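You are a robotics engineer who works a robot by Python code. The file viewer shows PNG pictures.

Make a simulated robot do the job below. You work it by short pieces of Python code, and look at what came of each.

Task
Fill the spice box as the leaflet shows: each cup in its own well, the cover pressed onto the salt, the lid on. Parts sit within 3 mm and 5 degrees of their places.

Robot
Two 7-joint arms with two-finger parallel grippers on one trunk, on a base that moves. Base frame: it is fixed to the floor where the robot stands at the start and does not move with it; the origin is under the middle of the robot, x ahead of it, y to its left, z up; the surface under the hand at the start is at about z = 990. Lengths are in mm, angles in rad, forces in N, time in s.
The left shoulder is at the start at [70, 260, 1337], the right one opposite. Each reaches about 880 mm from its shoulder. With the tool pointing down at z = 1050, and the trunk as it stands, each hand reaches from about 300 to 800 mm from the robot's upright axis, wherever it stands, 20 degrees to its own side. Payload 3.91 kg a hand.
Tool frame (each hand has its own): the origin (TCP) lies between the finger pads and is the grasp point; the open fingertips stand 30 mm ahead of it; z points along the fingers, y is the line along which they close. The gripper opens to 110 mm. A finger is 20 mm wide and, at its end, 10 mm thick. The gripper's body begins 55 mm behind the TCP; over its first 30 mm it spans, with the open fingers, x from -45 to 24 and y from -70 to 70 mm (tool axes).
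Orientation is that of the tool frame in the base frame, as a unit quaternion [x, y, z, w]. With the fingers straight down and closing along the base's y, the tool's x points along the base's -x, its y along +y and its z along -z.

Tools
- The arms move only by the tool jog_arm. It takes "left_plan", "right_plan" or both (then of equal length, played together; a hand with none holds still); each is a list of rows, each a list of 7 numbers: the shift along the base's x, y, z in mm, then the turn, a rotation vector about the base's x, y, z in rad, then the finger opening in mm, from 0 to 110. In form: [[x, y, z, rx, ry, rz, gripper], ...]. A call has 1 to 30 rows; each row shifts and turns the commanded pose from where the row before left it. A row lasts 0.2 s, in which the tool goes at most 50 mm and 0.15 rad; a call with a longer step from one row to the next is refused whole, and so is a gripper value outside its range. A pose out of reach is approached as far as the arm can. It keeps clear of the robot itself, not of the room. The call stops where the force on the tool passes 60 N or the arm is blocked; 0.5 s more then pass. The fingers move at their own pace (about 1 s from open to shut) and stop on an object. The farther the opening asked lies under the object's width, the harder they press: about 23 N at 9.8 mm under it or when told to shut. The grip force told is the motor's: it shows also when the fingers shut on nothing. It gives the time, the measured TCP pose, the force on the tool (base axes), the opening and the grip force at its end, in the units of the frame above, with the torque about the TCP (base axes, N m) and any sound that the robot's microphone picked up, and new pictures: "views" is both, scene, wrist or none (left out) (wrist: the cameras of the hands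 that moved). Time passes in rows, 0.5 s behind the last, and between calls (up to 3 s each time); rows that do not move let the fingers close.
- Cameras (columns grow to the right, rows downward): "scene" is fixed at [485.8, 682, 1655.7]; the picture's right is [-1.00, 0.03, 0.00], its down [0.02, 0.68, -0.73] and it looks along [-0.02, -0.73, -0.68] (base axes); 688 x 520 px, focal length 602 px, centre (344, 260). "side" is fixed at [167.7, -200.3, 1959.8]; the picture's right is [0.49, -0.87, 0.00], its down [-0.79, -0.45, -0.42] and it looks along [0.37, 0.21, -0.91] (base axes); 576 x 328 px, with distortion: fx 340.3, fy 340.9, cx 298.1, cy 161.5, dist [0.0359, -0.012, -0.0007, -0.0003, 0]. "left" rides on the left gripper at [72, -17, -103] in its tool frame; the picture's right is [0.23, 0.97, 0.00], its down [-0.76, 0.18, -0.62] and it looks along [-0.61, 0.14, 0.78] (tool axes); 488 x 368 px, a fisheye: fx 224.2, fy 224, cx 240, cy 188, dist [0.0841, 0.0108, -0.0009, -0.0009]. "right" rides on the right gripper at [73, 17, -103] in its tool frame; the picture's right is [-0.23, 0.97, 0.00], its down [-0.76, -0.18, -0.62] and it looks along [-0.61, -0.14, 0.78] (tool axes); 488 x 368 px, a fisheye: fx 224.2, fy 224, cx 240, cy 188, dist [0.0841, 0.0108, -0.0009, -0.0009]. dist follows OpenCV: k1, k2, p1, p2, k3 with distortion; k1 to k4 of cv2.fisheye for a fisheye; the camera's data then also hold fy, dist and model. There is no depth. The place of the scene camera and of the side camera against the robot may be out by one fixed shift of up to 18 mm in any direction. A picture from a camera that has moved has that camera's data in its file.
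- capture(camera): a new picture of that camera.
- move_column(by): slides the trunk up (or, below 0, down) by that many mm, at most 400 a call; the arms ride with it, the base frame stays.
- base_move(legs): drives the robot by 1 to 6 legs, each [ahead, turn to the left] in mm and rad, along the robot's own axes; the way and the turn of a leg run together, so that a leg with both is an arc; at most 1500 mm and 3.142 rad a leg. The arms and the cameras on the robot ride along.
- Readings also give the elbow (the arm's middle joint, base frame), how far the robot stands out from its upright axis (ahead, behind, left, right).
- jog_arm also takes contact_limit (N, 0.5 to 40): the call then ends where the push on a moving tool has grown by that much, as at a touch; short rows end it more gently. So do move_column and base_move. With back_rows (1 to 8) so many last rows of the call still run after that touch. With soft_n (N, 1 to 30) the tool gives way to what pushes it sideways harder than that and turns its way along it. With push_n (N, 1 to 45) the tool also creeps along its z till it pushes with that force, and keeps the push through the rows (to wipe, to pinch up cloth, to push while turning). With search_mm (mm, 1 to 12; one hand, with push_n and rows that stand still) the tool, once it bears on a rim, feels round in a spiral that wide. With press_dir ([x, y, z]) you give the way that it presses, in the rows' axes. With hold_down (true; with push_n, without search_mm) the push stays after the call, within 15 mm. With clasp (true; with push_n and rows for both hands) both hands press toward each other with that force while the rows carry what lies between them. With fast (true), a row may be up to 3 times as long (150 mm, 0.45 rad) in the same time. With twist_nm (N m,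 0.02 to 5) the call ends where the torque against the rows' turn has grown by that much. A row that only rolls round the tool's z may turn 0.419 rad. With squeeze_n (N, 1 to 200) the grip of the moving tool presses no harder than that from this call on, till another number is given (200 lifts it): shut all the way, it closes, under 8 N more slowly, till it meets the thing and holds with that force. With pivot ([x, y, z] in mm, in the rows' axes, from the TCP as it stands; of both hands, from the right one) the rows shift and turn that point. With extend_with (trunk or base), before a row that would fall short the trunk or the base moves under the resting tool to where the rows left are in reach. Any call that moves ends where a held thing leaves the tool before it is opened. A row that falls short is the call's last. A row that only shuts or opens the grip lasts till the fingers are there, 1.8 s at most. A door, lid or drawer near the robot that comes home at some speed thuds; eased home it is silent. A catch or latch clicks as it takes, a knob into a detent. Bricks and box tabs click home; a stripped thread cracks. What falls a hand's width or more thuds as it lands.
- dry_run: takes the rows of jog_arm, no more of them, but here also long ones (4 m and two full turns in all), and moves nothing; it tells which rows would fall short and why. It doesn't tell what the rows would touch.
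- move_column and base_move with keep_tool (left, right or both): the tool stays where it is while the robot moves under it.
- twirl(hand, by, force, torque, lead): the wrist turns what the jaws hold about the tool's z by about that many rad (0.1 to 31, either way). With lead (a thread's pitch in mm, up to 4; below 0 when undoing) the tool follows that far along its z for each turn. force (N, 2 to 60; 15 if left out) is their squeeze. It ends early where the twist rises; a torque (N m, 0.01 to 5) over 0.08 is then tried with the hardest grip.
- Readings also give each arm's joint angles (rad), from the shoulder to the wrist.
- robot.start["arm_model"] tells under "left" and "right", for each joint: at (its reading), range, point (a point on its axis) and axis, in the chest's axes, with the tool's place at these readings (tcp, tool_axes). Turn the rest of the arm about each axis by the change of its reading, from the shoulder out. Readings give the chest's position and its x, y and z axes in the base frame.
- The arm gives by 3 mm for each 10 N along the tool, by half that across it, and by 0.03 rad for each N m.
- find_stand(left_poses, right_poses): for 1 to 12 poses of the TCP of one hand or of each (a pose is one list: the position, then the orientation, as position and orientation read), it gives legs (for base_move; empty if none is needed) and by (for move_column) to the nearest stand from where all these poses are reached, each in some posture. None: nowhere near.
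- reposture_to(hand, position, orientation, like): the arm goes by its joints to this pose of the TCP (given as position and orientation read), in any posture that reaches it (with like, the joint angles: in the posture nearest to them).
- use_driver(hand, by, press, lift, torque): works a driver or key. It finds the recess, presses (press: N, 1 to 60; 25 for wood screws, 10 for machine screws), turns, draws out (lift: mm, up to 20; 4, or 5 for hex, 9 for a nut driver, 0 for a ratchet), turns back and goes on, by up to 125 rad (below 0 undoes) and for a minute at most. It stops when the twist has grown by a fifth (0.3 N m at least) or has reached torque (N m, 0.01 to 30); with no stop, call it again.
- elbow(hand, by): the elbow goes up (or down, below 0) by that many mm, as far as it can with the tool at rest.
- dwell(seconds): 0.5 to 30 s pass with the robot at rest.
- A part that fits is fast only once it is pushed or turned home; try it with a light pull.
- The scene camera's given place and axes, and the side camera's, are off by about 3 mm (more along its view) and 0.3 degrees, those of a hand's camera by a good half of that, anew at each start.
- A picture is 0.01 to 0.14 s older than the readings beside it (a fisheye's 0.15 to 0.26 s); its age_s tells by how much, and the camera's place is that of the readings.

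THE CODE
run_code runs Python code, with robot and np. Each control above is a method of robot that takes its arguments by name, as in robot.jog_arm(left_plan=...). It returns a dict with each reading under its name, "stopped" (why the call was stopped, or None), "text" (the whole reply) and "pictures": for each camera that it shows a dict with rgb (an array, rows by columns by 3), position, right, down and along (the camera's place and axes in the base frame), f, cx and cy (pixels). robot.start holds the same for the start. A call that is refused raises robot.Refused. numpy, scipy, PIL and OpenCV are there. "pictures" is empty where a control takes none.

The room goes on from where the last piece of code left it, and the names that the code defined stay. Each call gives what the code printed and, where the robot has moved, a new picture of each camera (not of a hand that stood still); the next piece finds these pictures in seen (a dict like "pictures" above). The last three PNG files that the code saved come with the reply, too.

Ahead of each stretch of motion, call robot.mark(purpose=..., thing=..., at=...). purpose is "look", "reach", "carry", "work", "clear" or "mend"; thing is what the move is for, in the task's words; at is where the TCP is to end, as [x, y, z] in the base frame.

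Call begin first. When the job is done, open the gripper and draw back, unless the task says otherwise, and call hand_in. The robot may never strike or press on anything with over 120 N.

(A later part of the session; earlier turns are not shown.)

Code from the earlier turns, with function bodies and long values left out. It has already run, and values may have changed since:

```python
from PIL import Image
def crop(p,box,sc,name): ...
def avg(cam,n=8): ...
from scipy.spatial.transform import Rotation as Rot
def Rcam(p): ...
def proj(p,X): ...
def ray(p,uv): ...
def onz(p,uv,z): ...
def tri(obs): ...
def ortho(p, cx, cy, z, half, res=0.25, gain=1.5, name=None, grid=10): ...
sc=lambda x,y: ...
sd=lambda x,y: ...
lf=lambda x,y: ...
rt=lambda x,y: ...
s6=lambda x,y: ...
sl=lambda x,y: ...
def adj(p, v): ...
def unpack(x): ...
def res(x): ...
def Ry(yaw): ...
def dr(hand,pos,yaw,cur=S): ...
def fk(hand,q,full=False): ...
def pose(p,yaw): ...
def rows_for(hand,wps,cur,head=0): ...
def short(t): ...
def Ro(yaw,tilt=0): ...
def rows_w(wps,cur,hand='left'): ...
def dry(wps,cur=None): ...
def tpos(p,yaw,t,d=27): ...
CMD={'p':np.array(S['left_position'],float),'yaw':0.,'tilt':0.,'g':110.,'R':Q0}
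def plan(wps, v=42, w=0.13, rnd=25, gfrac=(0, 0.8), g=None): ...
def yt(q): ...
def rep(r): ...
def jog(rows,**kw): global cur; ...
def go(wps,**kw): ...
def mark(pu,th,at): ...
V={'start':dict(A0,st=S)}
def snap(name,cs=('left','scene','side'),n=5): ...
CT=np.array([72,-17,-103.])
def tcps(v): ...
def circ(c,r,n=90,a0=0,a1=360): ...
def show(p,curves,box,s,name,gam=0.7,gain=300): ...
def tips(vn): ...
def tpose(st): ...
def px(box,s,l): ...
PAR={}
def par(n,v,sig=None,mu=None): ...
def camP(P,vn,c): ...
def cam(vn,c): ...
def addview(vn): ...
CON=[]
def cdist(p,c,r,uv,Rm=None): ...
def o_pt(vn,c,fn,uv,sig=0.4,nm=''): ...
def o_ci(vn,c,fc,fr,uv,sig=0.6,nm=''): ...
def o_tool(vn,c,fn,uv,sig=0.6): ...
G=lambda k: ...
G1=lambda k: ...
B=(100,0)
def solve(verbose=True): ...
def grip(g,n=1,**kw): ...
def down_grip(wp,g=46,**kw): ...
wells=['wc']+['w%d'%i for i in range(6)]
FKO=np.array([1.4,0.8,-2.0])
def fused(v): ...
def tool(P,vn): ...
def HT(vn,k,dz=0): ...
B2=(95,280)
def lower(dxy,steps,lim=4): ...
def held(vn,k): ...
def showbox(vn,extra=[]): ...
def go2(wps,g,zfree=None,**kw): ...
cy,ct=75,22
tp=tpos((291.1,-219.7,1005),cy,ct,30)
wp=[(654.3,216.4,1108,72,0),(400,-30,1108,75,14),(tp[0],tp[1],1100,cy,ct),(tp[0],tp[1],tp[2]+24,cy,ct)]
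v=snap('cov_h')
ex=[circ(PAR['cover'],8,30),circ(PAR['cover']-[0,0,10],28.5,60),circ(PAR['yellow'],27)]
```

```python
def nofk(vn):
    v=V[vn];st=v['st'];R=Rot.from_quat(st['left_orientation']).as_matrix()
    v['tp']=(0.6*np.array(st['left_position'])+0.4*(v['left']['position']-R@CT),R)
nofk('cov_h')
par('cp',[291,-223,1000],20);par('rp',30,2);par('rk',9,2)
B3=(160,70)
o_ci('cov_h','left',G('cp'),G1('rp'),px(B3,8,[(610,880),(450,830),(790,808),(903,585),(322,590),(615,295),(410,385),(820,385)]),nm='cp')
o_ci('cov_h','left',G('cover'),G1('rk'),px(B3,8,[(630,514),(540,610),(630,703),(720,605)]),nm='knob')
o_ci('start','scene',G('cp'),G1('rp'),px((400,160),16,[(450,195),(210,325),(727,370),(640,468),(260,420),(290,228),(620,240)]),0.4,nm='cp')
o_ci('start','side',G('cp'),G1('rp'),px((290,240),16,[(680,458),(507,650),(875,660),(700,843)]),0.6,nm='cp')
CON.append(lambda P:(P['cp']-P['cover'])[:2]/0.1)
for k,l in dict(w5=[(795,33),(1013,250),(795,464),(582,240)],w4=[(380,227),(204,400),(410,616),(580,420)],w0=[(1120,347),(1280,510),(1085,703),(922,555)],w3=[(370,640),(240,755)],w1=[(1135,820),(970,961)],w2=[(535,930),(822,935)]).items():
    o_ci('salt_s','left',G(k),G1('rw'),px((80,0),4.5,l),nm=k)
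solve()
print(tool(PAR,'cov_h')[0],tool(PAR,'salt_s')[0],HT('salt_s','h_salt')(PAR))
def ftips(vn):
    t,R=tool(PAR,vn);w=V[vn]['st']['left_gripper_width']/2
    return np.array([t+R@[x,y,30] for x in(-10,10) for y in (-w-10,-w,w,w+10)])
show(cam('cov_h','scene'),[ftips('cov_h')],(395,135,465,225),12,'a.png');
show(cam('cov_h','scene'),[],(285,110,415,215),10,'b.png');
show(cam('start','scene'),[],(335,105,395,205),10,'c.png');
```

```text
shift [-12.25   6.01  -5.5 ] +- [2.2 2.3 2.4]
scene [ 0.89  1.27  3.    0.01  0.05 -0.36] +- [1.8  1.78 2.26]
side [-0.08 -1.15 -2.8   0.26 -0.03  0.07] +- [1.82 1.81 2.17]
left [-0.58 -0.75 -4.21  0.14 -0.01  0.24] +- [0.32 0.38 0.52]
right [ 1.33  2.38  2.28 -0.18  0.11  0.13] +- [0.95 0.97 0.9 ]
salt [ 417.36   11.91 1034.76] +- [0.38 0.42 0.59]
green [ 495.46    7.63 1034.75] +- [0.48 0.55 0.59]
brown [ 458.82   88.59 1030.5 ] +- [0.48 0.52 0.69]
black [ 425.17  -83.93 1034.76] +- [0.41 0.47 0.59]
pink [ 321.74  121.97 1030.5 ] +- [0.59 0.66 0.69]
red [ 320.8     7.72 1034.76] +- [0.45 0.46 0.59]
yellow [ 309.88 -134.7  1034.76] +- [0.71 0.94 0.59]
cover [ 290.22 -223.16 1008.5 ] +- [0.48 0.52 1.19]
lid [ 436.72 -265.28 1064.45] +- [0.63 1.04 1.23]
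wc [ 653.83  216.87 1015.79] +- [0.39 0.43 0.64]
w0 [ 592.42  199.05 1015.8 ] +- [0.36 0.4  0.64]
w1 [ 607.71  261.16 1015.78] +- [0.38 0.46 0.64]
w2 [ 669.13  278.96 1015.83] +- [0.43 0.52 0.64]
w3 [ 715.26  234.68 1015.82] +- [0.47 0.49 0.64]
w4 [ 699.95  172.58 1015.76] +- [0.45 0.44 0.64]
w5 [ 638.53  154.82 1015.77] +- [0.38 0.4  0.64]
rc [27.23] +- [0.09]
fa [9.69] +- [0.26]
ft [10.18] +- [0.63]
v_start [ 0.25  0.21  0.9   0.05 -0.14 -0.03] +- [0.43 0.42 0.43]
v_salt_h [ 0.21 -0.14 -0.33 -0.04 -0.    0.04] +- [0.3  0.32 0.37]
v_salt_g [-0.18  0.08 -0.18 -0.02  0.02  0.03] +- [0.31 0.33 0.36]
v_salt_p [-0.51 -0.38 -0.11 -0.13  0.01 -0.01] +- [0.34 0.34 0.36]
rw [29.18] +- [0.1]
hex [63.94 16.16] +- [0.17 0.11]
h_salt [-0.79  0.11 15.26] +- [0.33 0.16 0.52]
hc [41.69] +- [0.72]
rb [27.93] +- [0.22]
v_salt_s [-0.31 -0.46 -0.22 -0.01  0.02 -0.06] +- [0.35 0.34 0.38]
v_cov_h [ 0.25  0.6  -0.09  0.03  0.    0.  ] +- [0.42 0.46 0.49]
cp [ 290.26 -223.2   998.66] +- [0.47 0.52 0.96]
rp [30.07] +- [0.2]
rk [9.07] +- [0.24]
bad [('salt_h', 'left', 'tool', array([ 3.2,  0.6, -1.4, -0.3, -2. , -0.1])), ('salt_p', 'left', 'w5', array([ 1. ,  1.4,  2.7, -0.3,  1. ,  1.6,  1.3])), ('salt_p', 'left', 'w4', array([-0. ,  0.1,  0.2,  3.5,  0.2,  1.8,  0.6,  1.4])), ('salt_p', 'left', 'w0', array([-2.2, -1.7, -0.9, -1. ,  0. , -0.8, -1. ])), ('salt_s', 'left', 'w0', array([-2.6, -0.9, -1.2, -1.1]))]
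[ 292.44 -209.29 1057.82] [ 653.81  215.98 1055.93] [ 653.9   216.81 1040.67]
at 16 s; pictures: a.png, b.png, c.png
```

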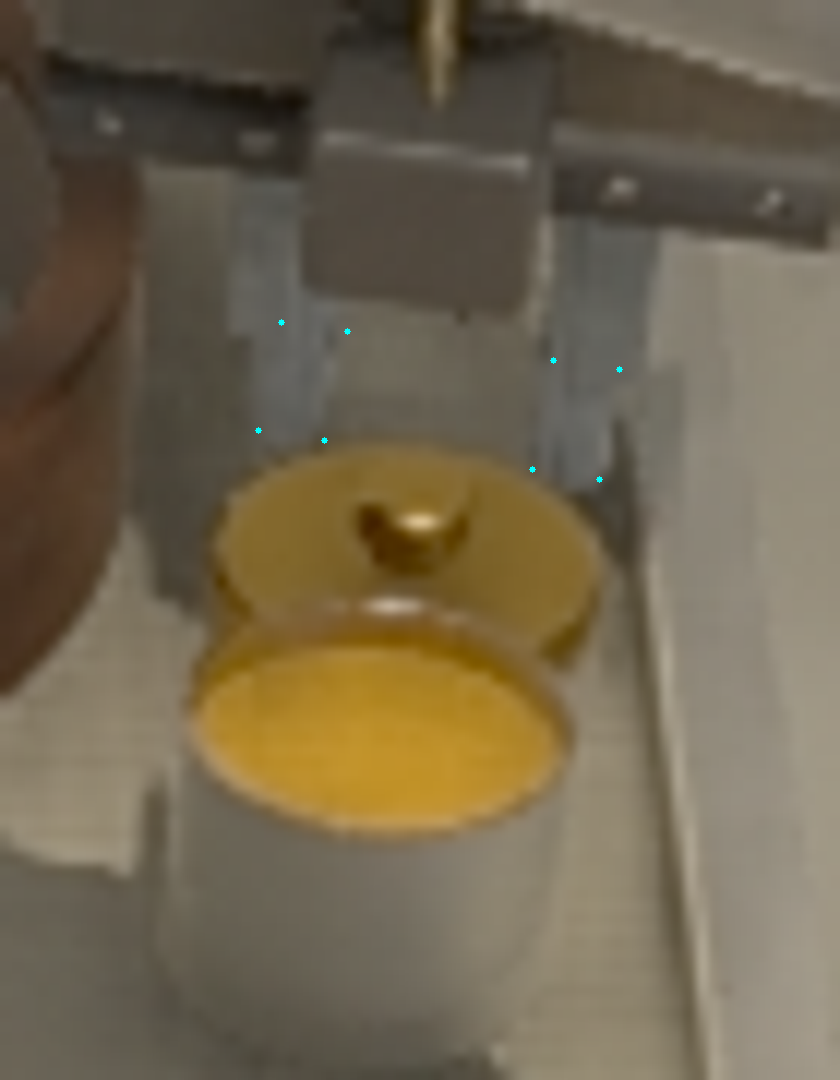

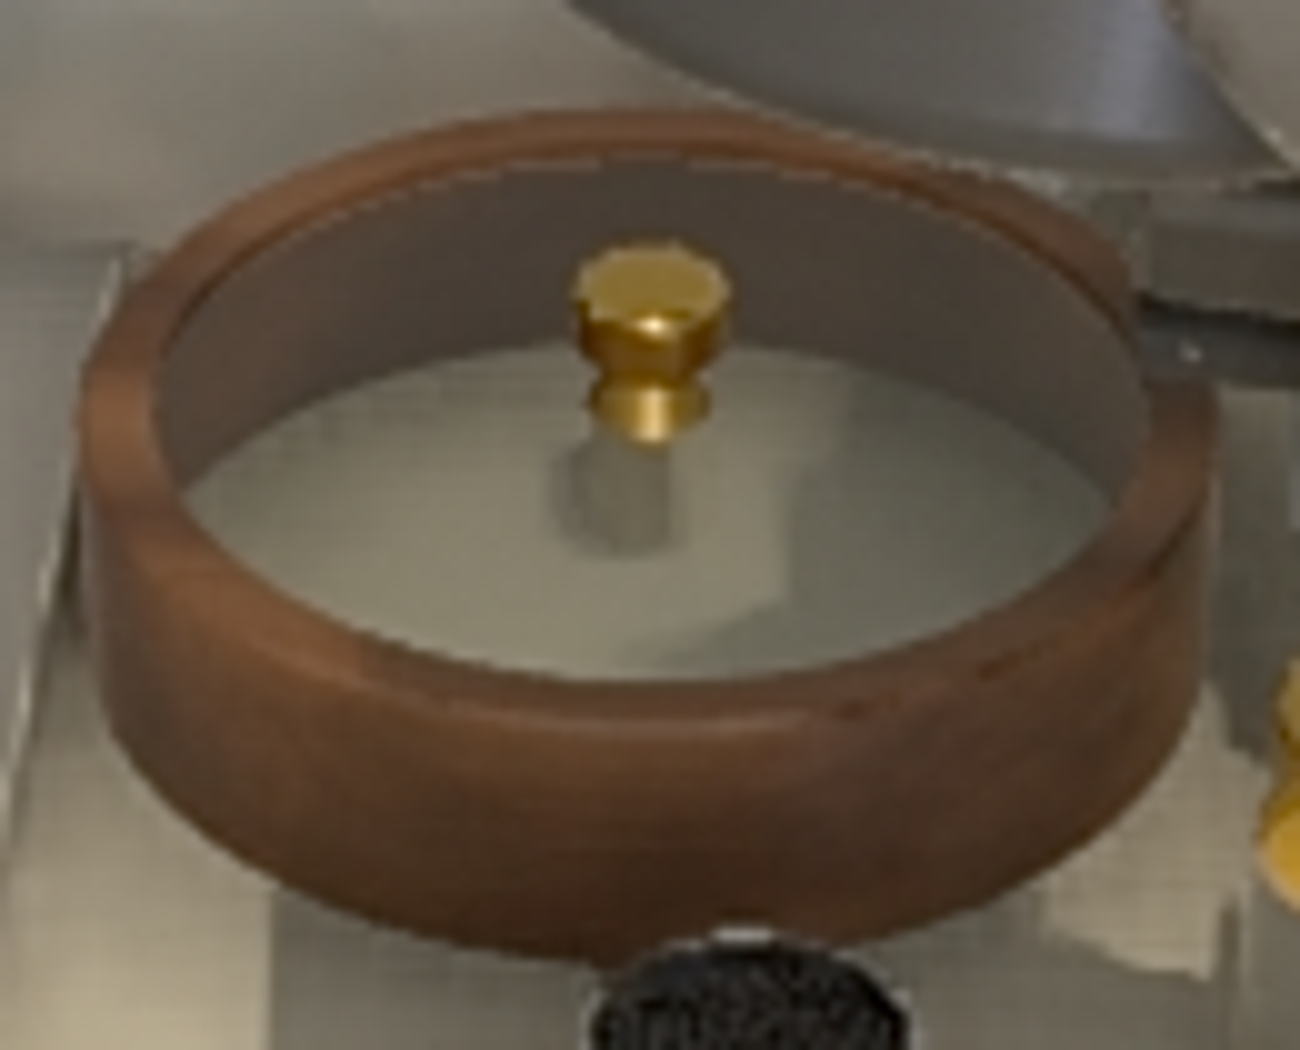

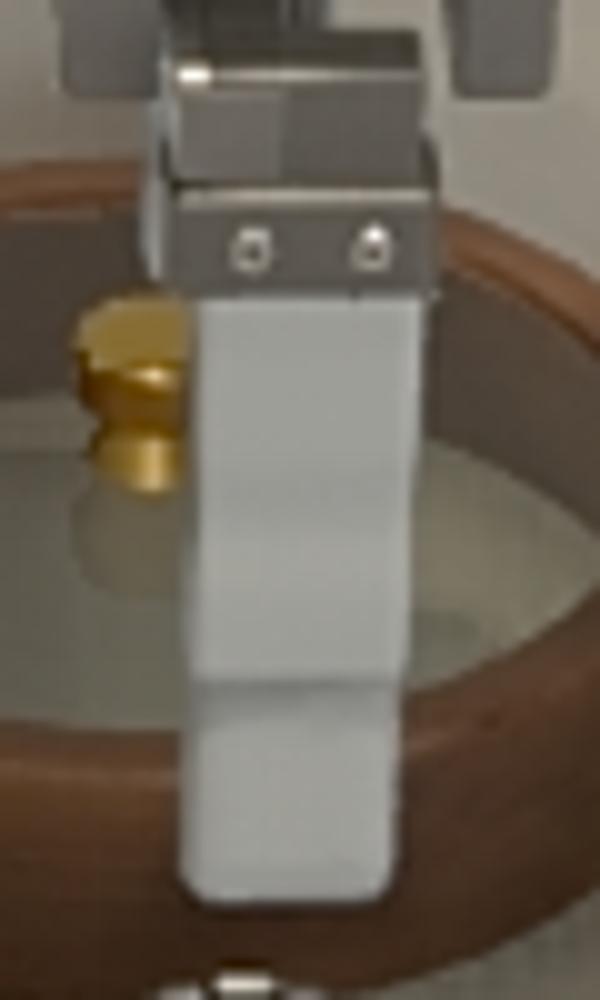

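```python
ct=24
dirv=-np.array([np.cos(np.radians(cy)),np.sin(np.radians(cy)),0])
tgt=np.array([290.2,-223.2,1000])-3.2*dirv-Ro(cy,ct).apply([-10,0,30]);print(tgt)
off=CMD['p']-tool(PAR,'cov_h')[0]
rows,_=plan([(*(tgt+off+[0,0,5]),cy,ct)],v=25)
rows+=[[0,0,-1.2,0,0,0,31]]*8
t=robot.dry_run(left_plan=rows)['text'];print(t)
assert t.startswith('every')
mark('reach','cover',tgt)
r=jog(rows,contact_limit=2.5)
v=snap('cov_t');addview('cov_t');tcps(v);nofk('cov_t')
ex=[circ(PAR['cover'],9,30),circ(PAR['cp'],30,60),ftips('cov_t')]
show(cam('cov_t','left'),ex,(160,70,320,215),7,'a.png');
show(cam('cov_t','scene'),ex,(395,145,465,225),12,'b.png');
```

```text
[ 291.82 -217.15 1031.47]
every row is in reach
stop stopped in row 6 (left hand): the force on the tool changed by as much as was asked; the commanded pose now lies on the row's line, as far along as the tool got | pos [293.4, -217.0, 1035.8] cmd [ 293.39 -216.7  1025.87] ypr [74.86 23.78 -0.11] | F [0.2, -0.6, 1.2] T [0.01, 0.0, 0.02] | w 31.3 0.4 | q [1.618, -0.379, -1.836, 1.714, -0.883, -0.099, -1.337] chest [0.3, -1.1, 1337.4] relb [384.4, -327.7, 1534.6]
{"left joints allow a turn about the tool's z of": [1.745, -4.538], 'stopped in row 6 (left hand)': "the force on the tool changed by as much as was asked; the commanded pose now lies on the row's line, as far along as the tool got"}
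cam in tool [  72.11  -16.69 -101.73]
read [ 293.4 -217.  1035.8] cam [ 292.95 -217.51 1034.68] fk [ 293.3  -218.15 1034.92] cmd [ 293.4 -217.  1035.8]
[ 229.  974.    0. -761.  179. -623. -607.  142.  782.]
at 18 s; pictures: scene, left, side, a.png, b.png
```

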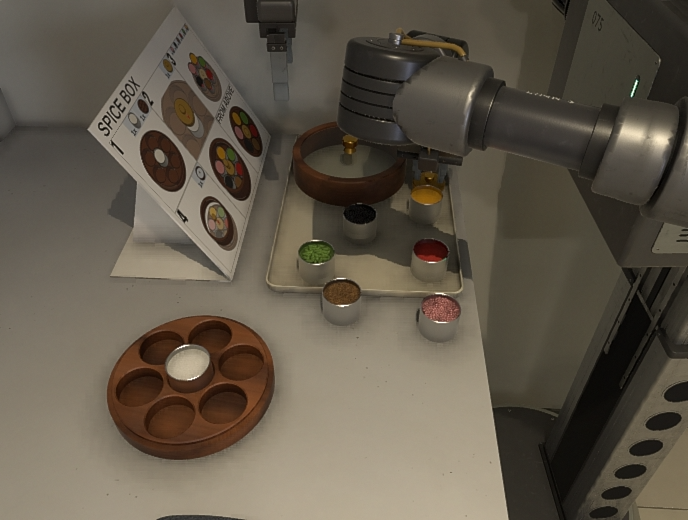

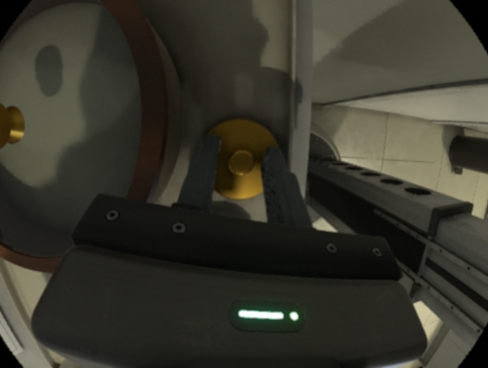

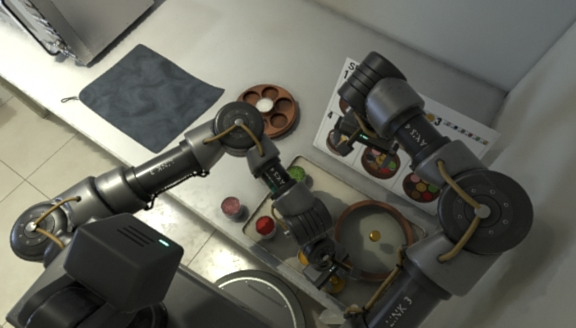

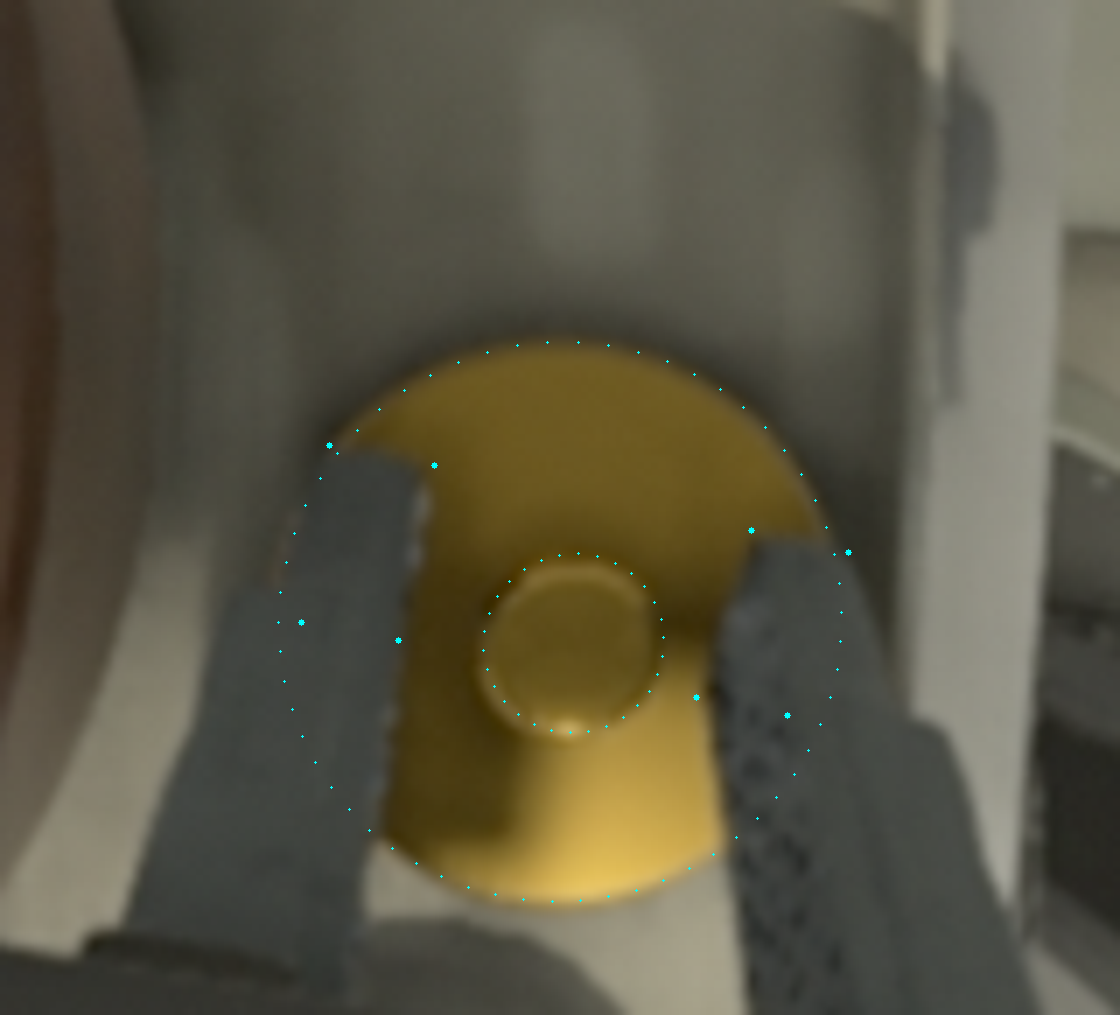

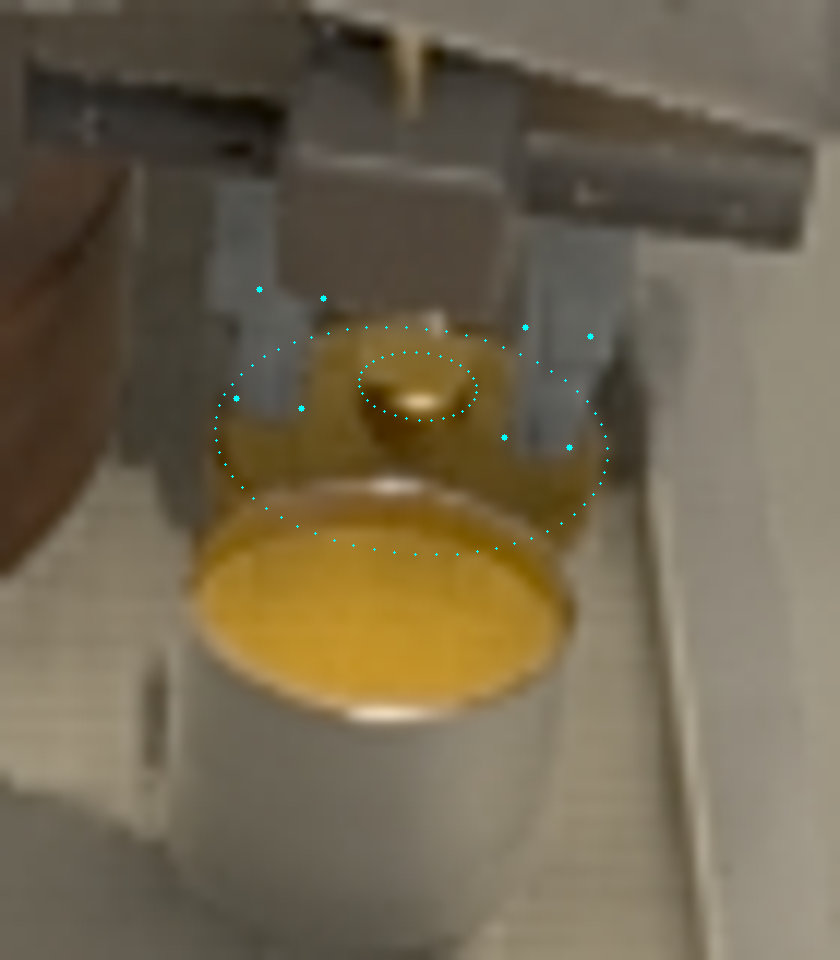

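```python
CMD['p']=np.array([293.4,-216.7,1034.8])
r=grip(0)
v=snap('cov_g');addview('cov_g');tcps(v);nofk('cov_g')
show(cam('cov_g','left'),[circ(PAR['cp'],30,60)],(160,70,320,215),7,'c.png');
assert 14<r['left_gripper_width']<20
t,R=tool(PAR,'cov_g');hc_=R.T@(np.array([290.2,-223.0,1002.5])-t);hc_[1]=0;print(hc_)
py=90
tg=np.array([653.9,216.8,1040.7+8+9])-Ro(py,ct).apply(hc_);print(tg)
mark('carry','cover',tg-[0,0,15])
go([(293.4,-216.7,1102,cy,ct),(420,-10,1108,82,ct),(tg[0],tg[1],1112,py,ct),(*tg,py,ct)],rnd=[14,60,18])
v=snap('cov_p');addview('cov_p');tcps(v);nofk('cov_p')
t,R=tool(PAR,'cov_p')
showbox('cov_p',[circ(t+R@hc_,30),circ([653.9,216.8,1040.7],27.2,50)])
```

```text
stop None | pos [293.5, -217.1, 1035.8] cmd [ 293.4 -216.7 1034.8] ypr [74.85 23.69 -0.19] | F [-0.3, -0.2, 0.8] T [0.02, 0.0, -0.03] | w 16.7 22.5 | q [1.618, -0.379, -1.836, 1.712, -0.883, -0.099, -1.337] chest [0.2, -1.1, 1337.4] relb [384.4, -327.7, 1534.6]
{'left_mean force': [-0.27, 0.1, 0.79], 'right_mean force': [0.23, 0.24, -0.12], "left joints allow a turn about the tool's z of": [1.745, -4.538]}
cam in tool [  72.03  -16.86 -101.79]
read [ 293.5 -217.1 1035.8] cam [ 293.23 -217.57 1034.7 ] fk [ 293.94 -218.46 1034.95] cmd [ 293.4 -216.7 1034.8]
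[ 229.  973.   -1. -762.  179. -622. -605.  144.  783.]
[-7.39  0.   32.64]
[ 653.9   223.33 1090.52]
stop None | pos [654.1, 223.0, 1090.0] cmd [ 653.9   223.33 1090.52] ypr [89.79 23.83 -0.21] | F [0.7, -0.6, -0.7] T [0.02, 0.02, -0.03] | w 16.7 22.8 | q [1.749, 0.466, -2.021, 1.154, -0.972, 0.597, -2.313] chest [0.3, -0.9, 1337.6] relb [384.4, -327.7, 1534.6]
{"left joints allow a turn about the tool's z of": [1.047, -5.585]}
cam in tool [  72.03  -15.17 -104.02]
read [ 654.1  223.  1090. ] cam [ 652.27  223.39 1090.94] fk [ 652.83  222.16 1090.87] cmd [ 653.9   223.33 1090.52]
[ 225.  974.   -1. -763.  176. -622. -605.  141.  783.]
at 23 s; pictures: scene, left, side, c.png, a.png, b.png
```

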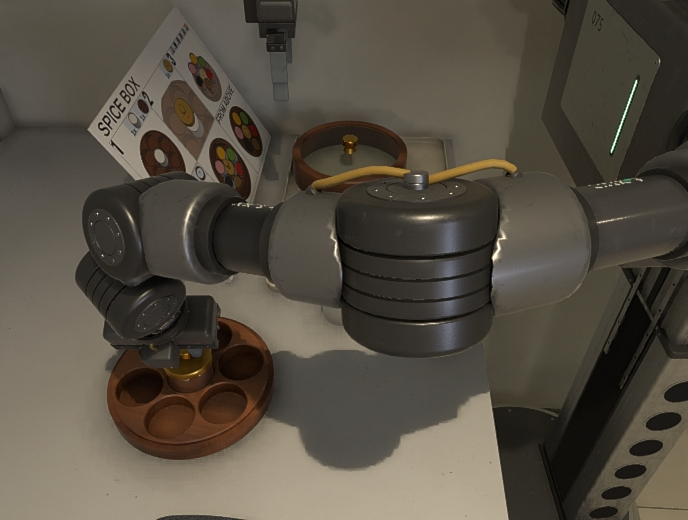

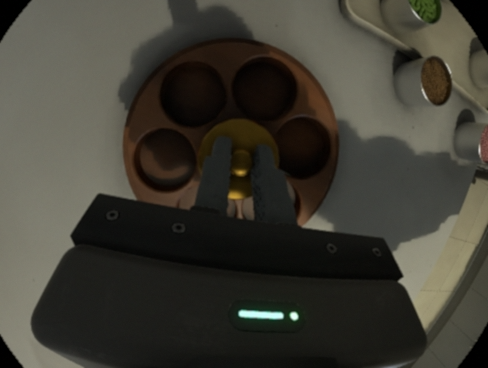

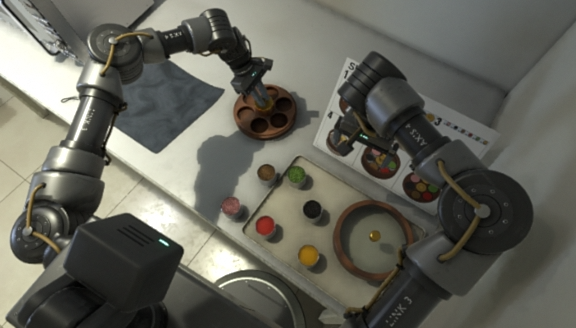

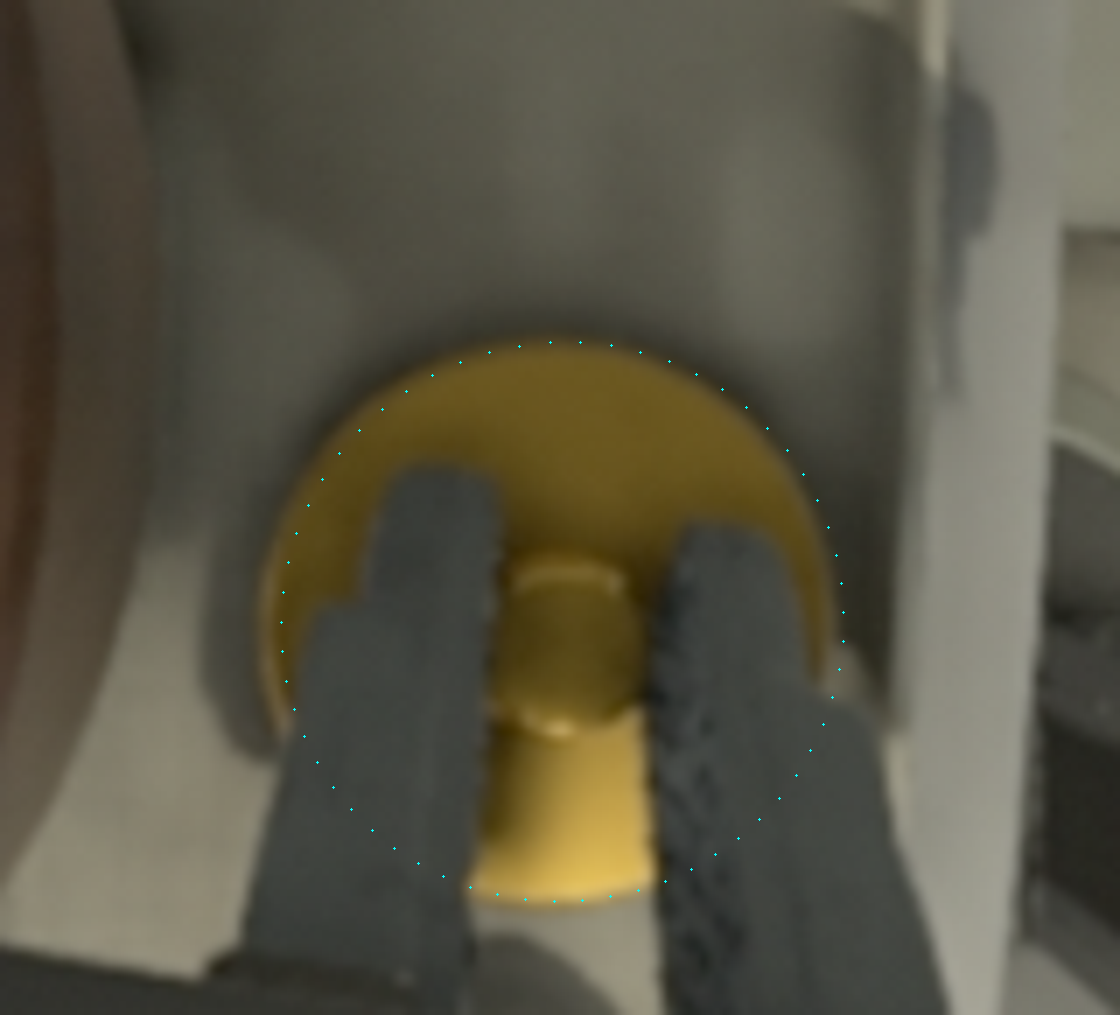

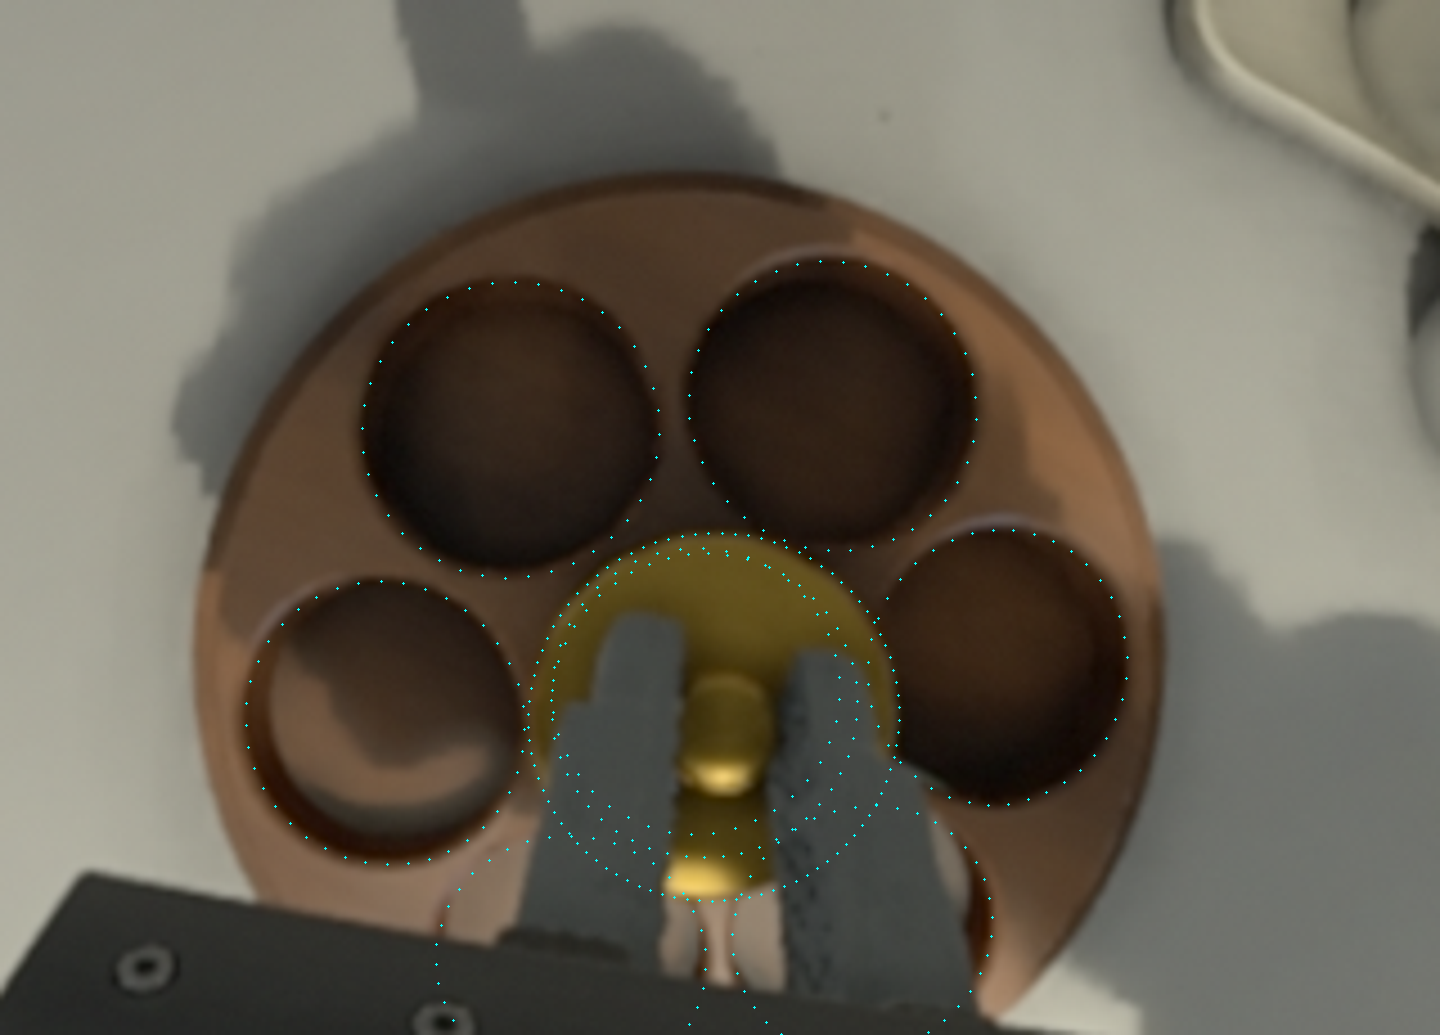

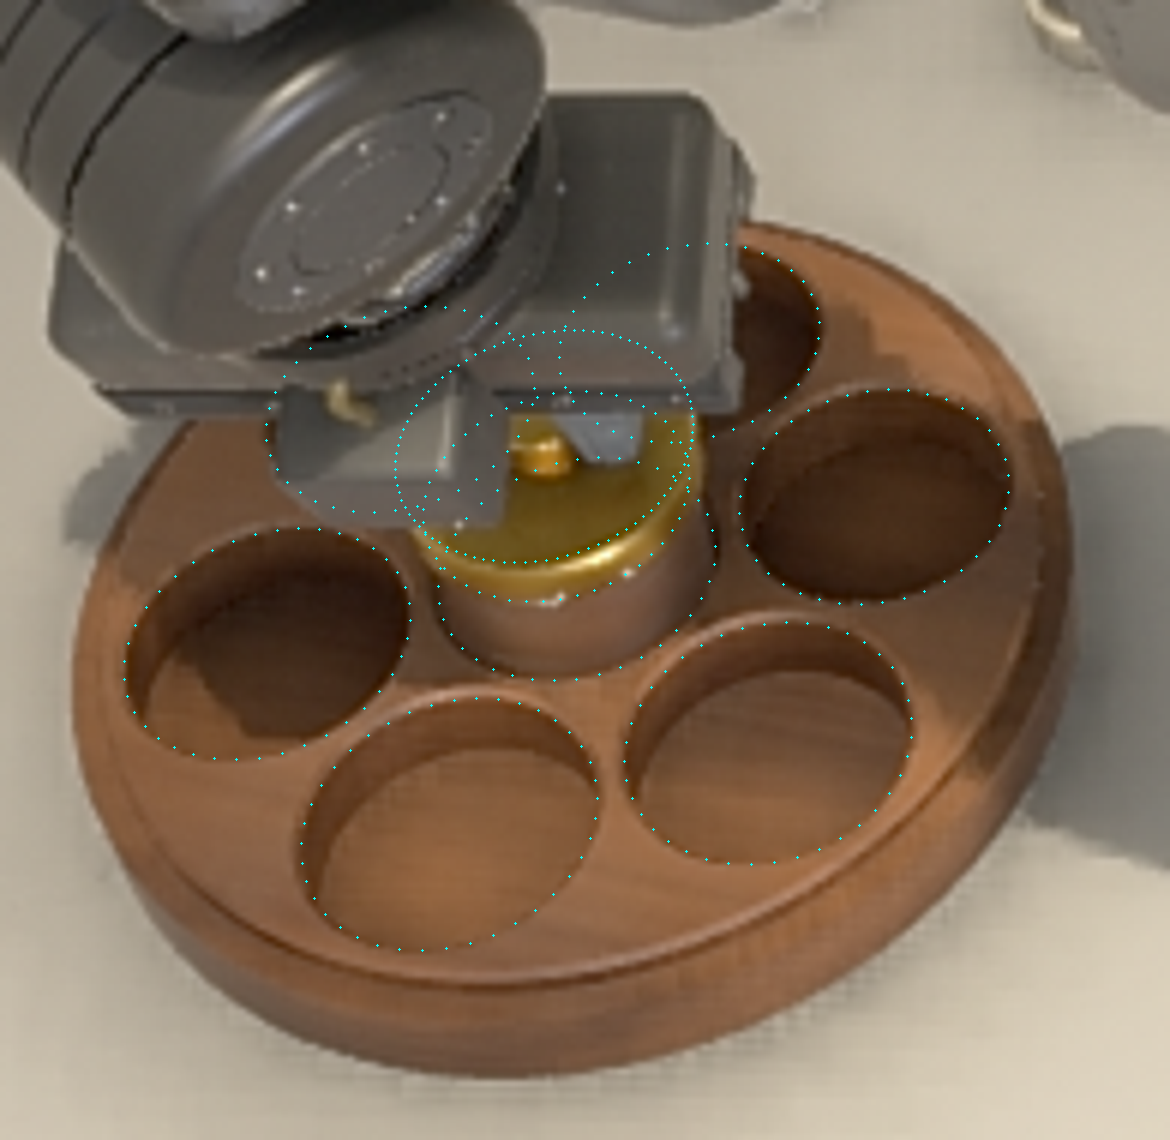

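```python
t,R=tool(PAR,'cov_p');c_=t+R@hc_;print(c_)
a=show(cam('cov_g','scene'),[circ([653.9,216.8,1040.7],27.2,40),circ(PAR['wc'],29,40)],(155,330,225,400),11,None)
b=show(cam('cov_p','scene'),[circ(c_,29.5,40),circ(c_-[0,0,8],29.5,40)],(155,330,225,400),11,None)
Image.fromarray(np.hstack([a,b])).save('a.png')
a=show(cam('cov_g','side'),[circ([653.9,216.8,1040.7],27.2,40)]+[circ(PAR[k],29,30) for k in wells[1:]],(232,78,302,142),11,None)
b=show(cam('cov_p','side'),[circ(c_,29.5,40)],(232,78,302,142),11,None)
Image.fromarray(np.hstack([a,b])).save('b.png')
```

```text
[ 653.46  216.73 1057.53]
at 23 s; pictures: a.png, b.png
```

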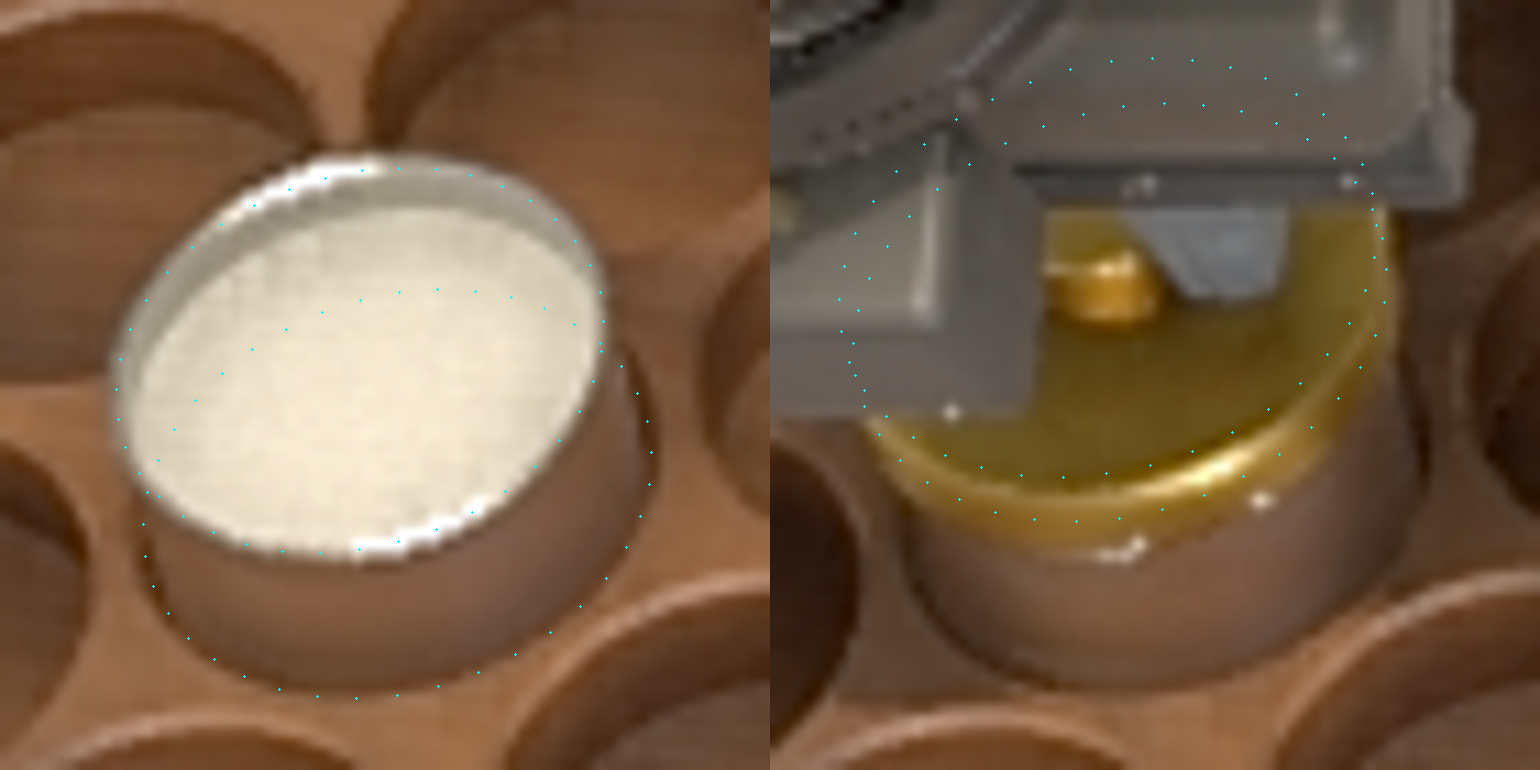

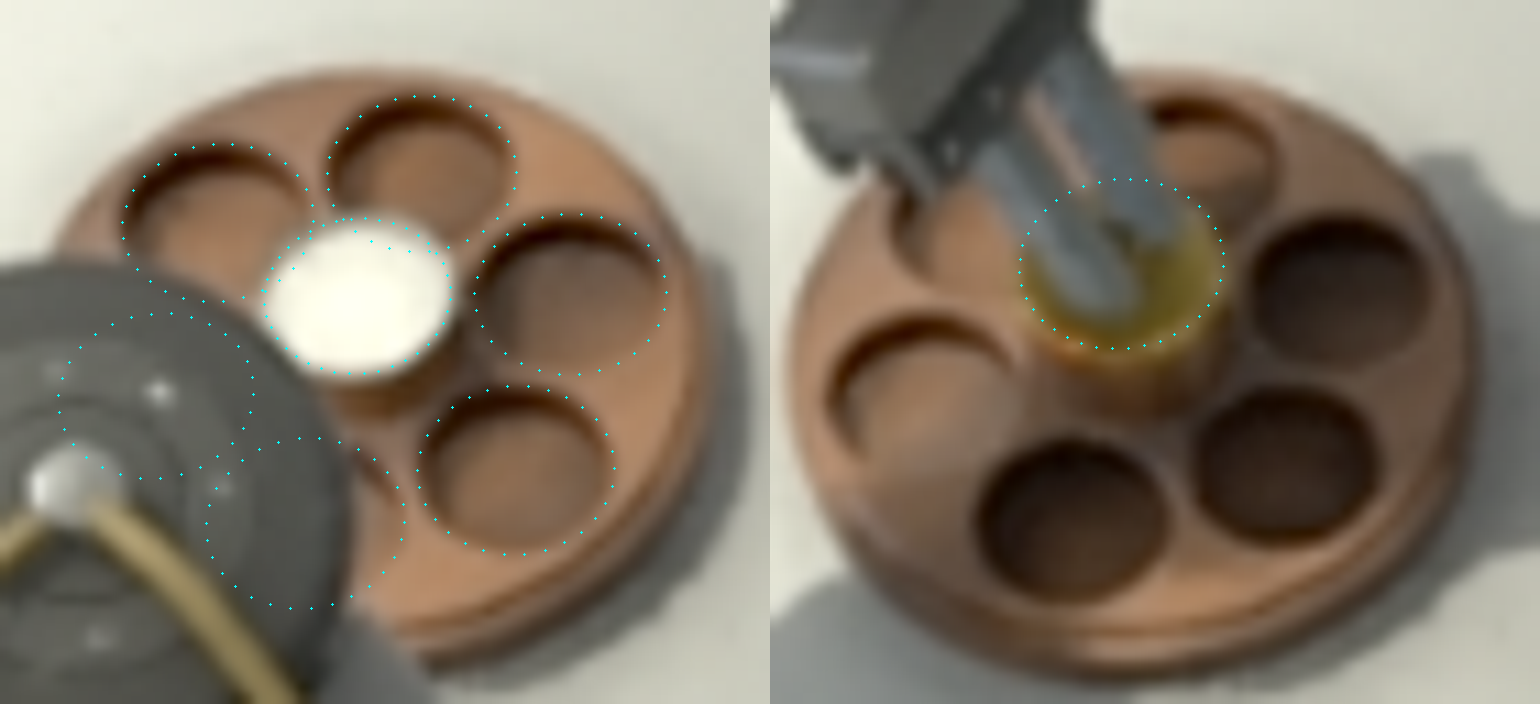

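```python
mark('work','cover',(654.3,223.3,1078))
r=lower((0.5,-0.2),[1.5,1.5,1.2,1.2,1.2,1.2,1.2,1.2,1.2,1.2,1.2,1.2,1.2],6)
print(r['text'][-300:])
v=snap('cov_s');addview('cov_s');tcps(v);nofk('cov_s')
a=show(cam('cov_s','scene'),[circ([653.9,216.8,1042],29.5,40)],(155,330,225,400),11,None)
b=show(cam('cov_s','side'),[circ([653.9,216.8,1042],29.5,40)],(232,72,302,142),11,None)
Image.fromarray(np.hstack([a,b])).save('b.png')
t,R=tool(PAR,'cov_s')
show(cam('cov_s','left'),[circ(PAR[k],29,40) for k in wells[1:]]+[circ(t+R@hc_,30)],(80,0,400,230),4,'a.png');
```

```text
stop stopped in row 13 (left hand): the force on the tool changed by as much as was asked; the commanded pose now lies on the row's line, as far along as the tool got | pos [653.6, 223.2, 1079.9] cmd [ 654.4   223.13 1074.32] ypr [89.7  24.   -0.23] | F [0.6, -0.5, 1.2] T [-0.04, -0.01, -0.02] | w 16.7 22.9 | q [1.728, 0.459, -2.026, 1.138, -0.956, 0.592, -2.318] chest [0.2, -0.9, 1337.5] relb [384.4, -327.7, 1534.6]
{"left joints allow a turn about the tool's z of": [1.047, -5.585], 'stopped in row 13 (left hand)': "the force on the tool changed by as much as was asked; the commanded pose now lies on the row's line, as far along as the tool got"}
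t: [710.0, 284.0, 485.0, 404.0]
chest position: [0.2, -0.9, 1337.5]
chest axes: [[1.0, 0.0, -0.0001], [0.0, 1.0, 0.0], [0.0001, 0.0, 1.0]]
stopped in row 13 (left hand): the force on the tool changed by as much as was asked; the commanded pose now lies on the row's line, as far along as the tool got
cam in tool [  72.91  -17.94 -102.43]
read [ 653.6  223.2 1079.9] cam [ 654.54  222.14 1079.76] fk [ 654.4   221.69 1079.23] cmd [ 653.6  223.2 1079.9]
[ 229.  974.    0. -760.  179. -625. -608.  143.  781.]
at 26 s; pictures: scene, left, side, b.png, a.png
```

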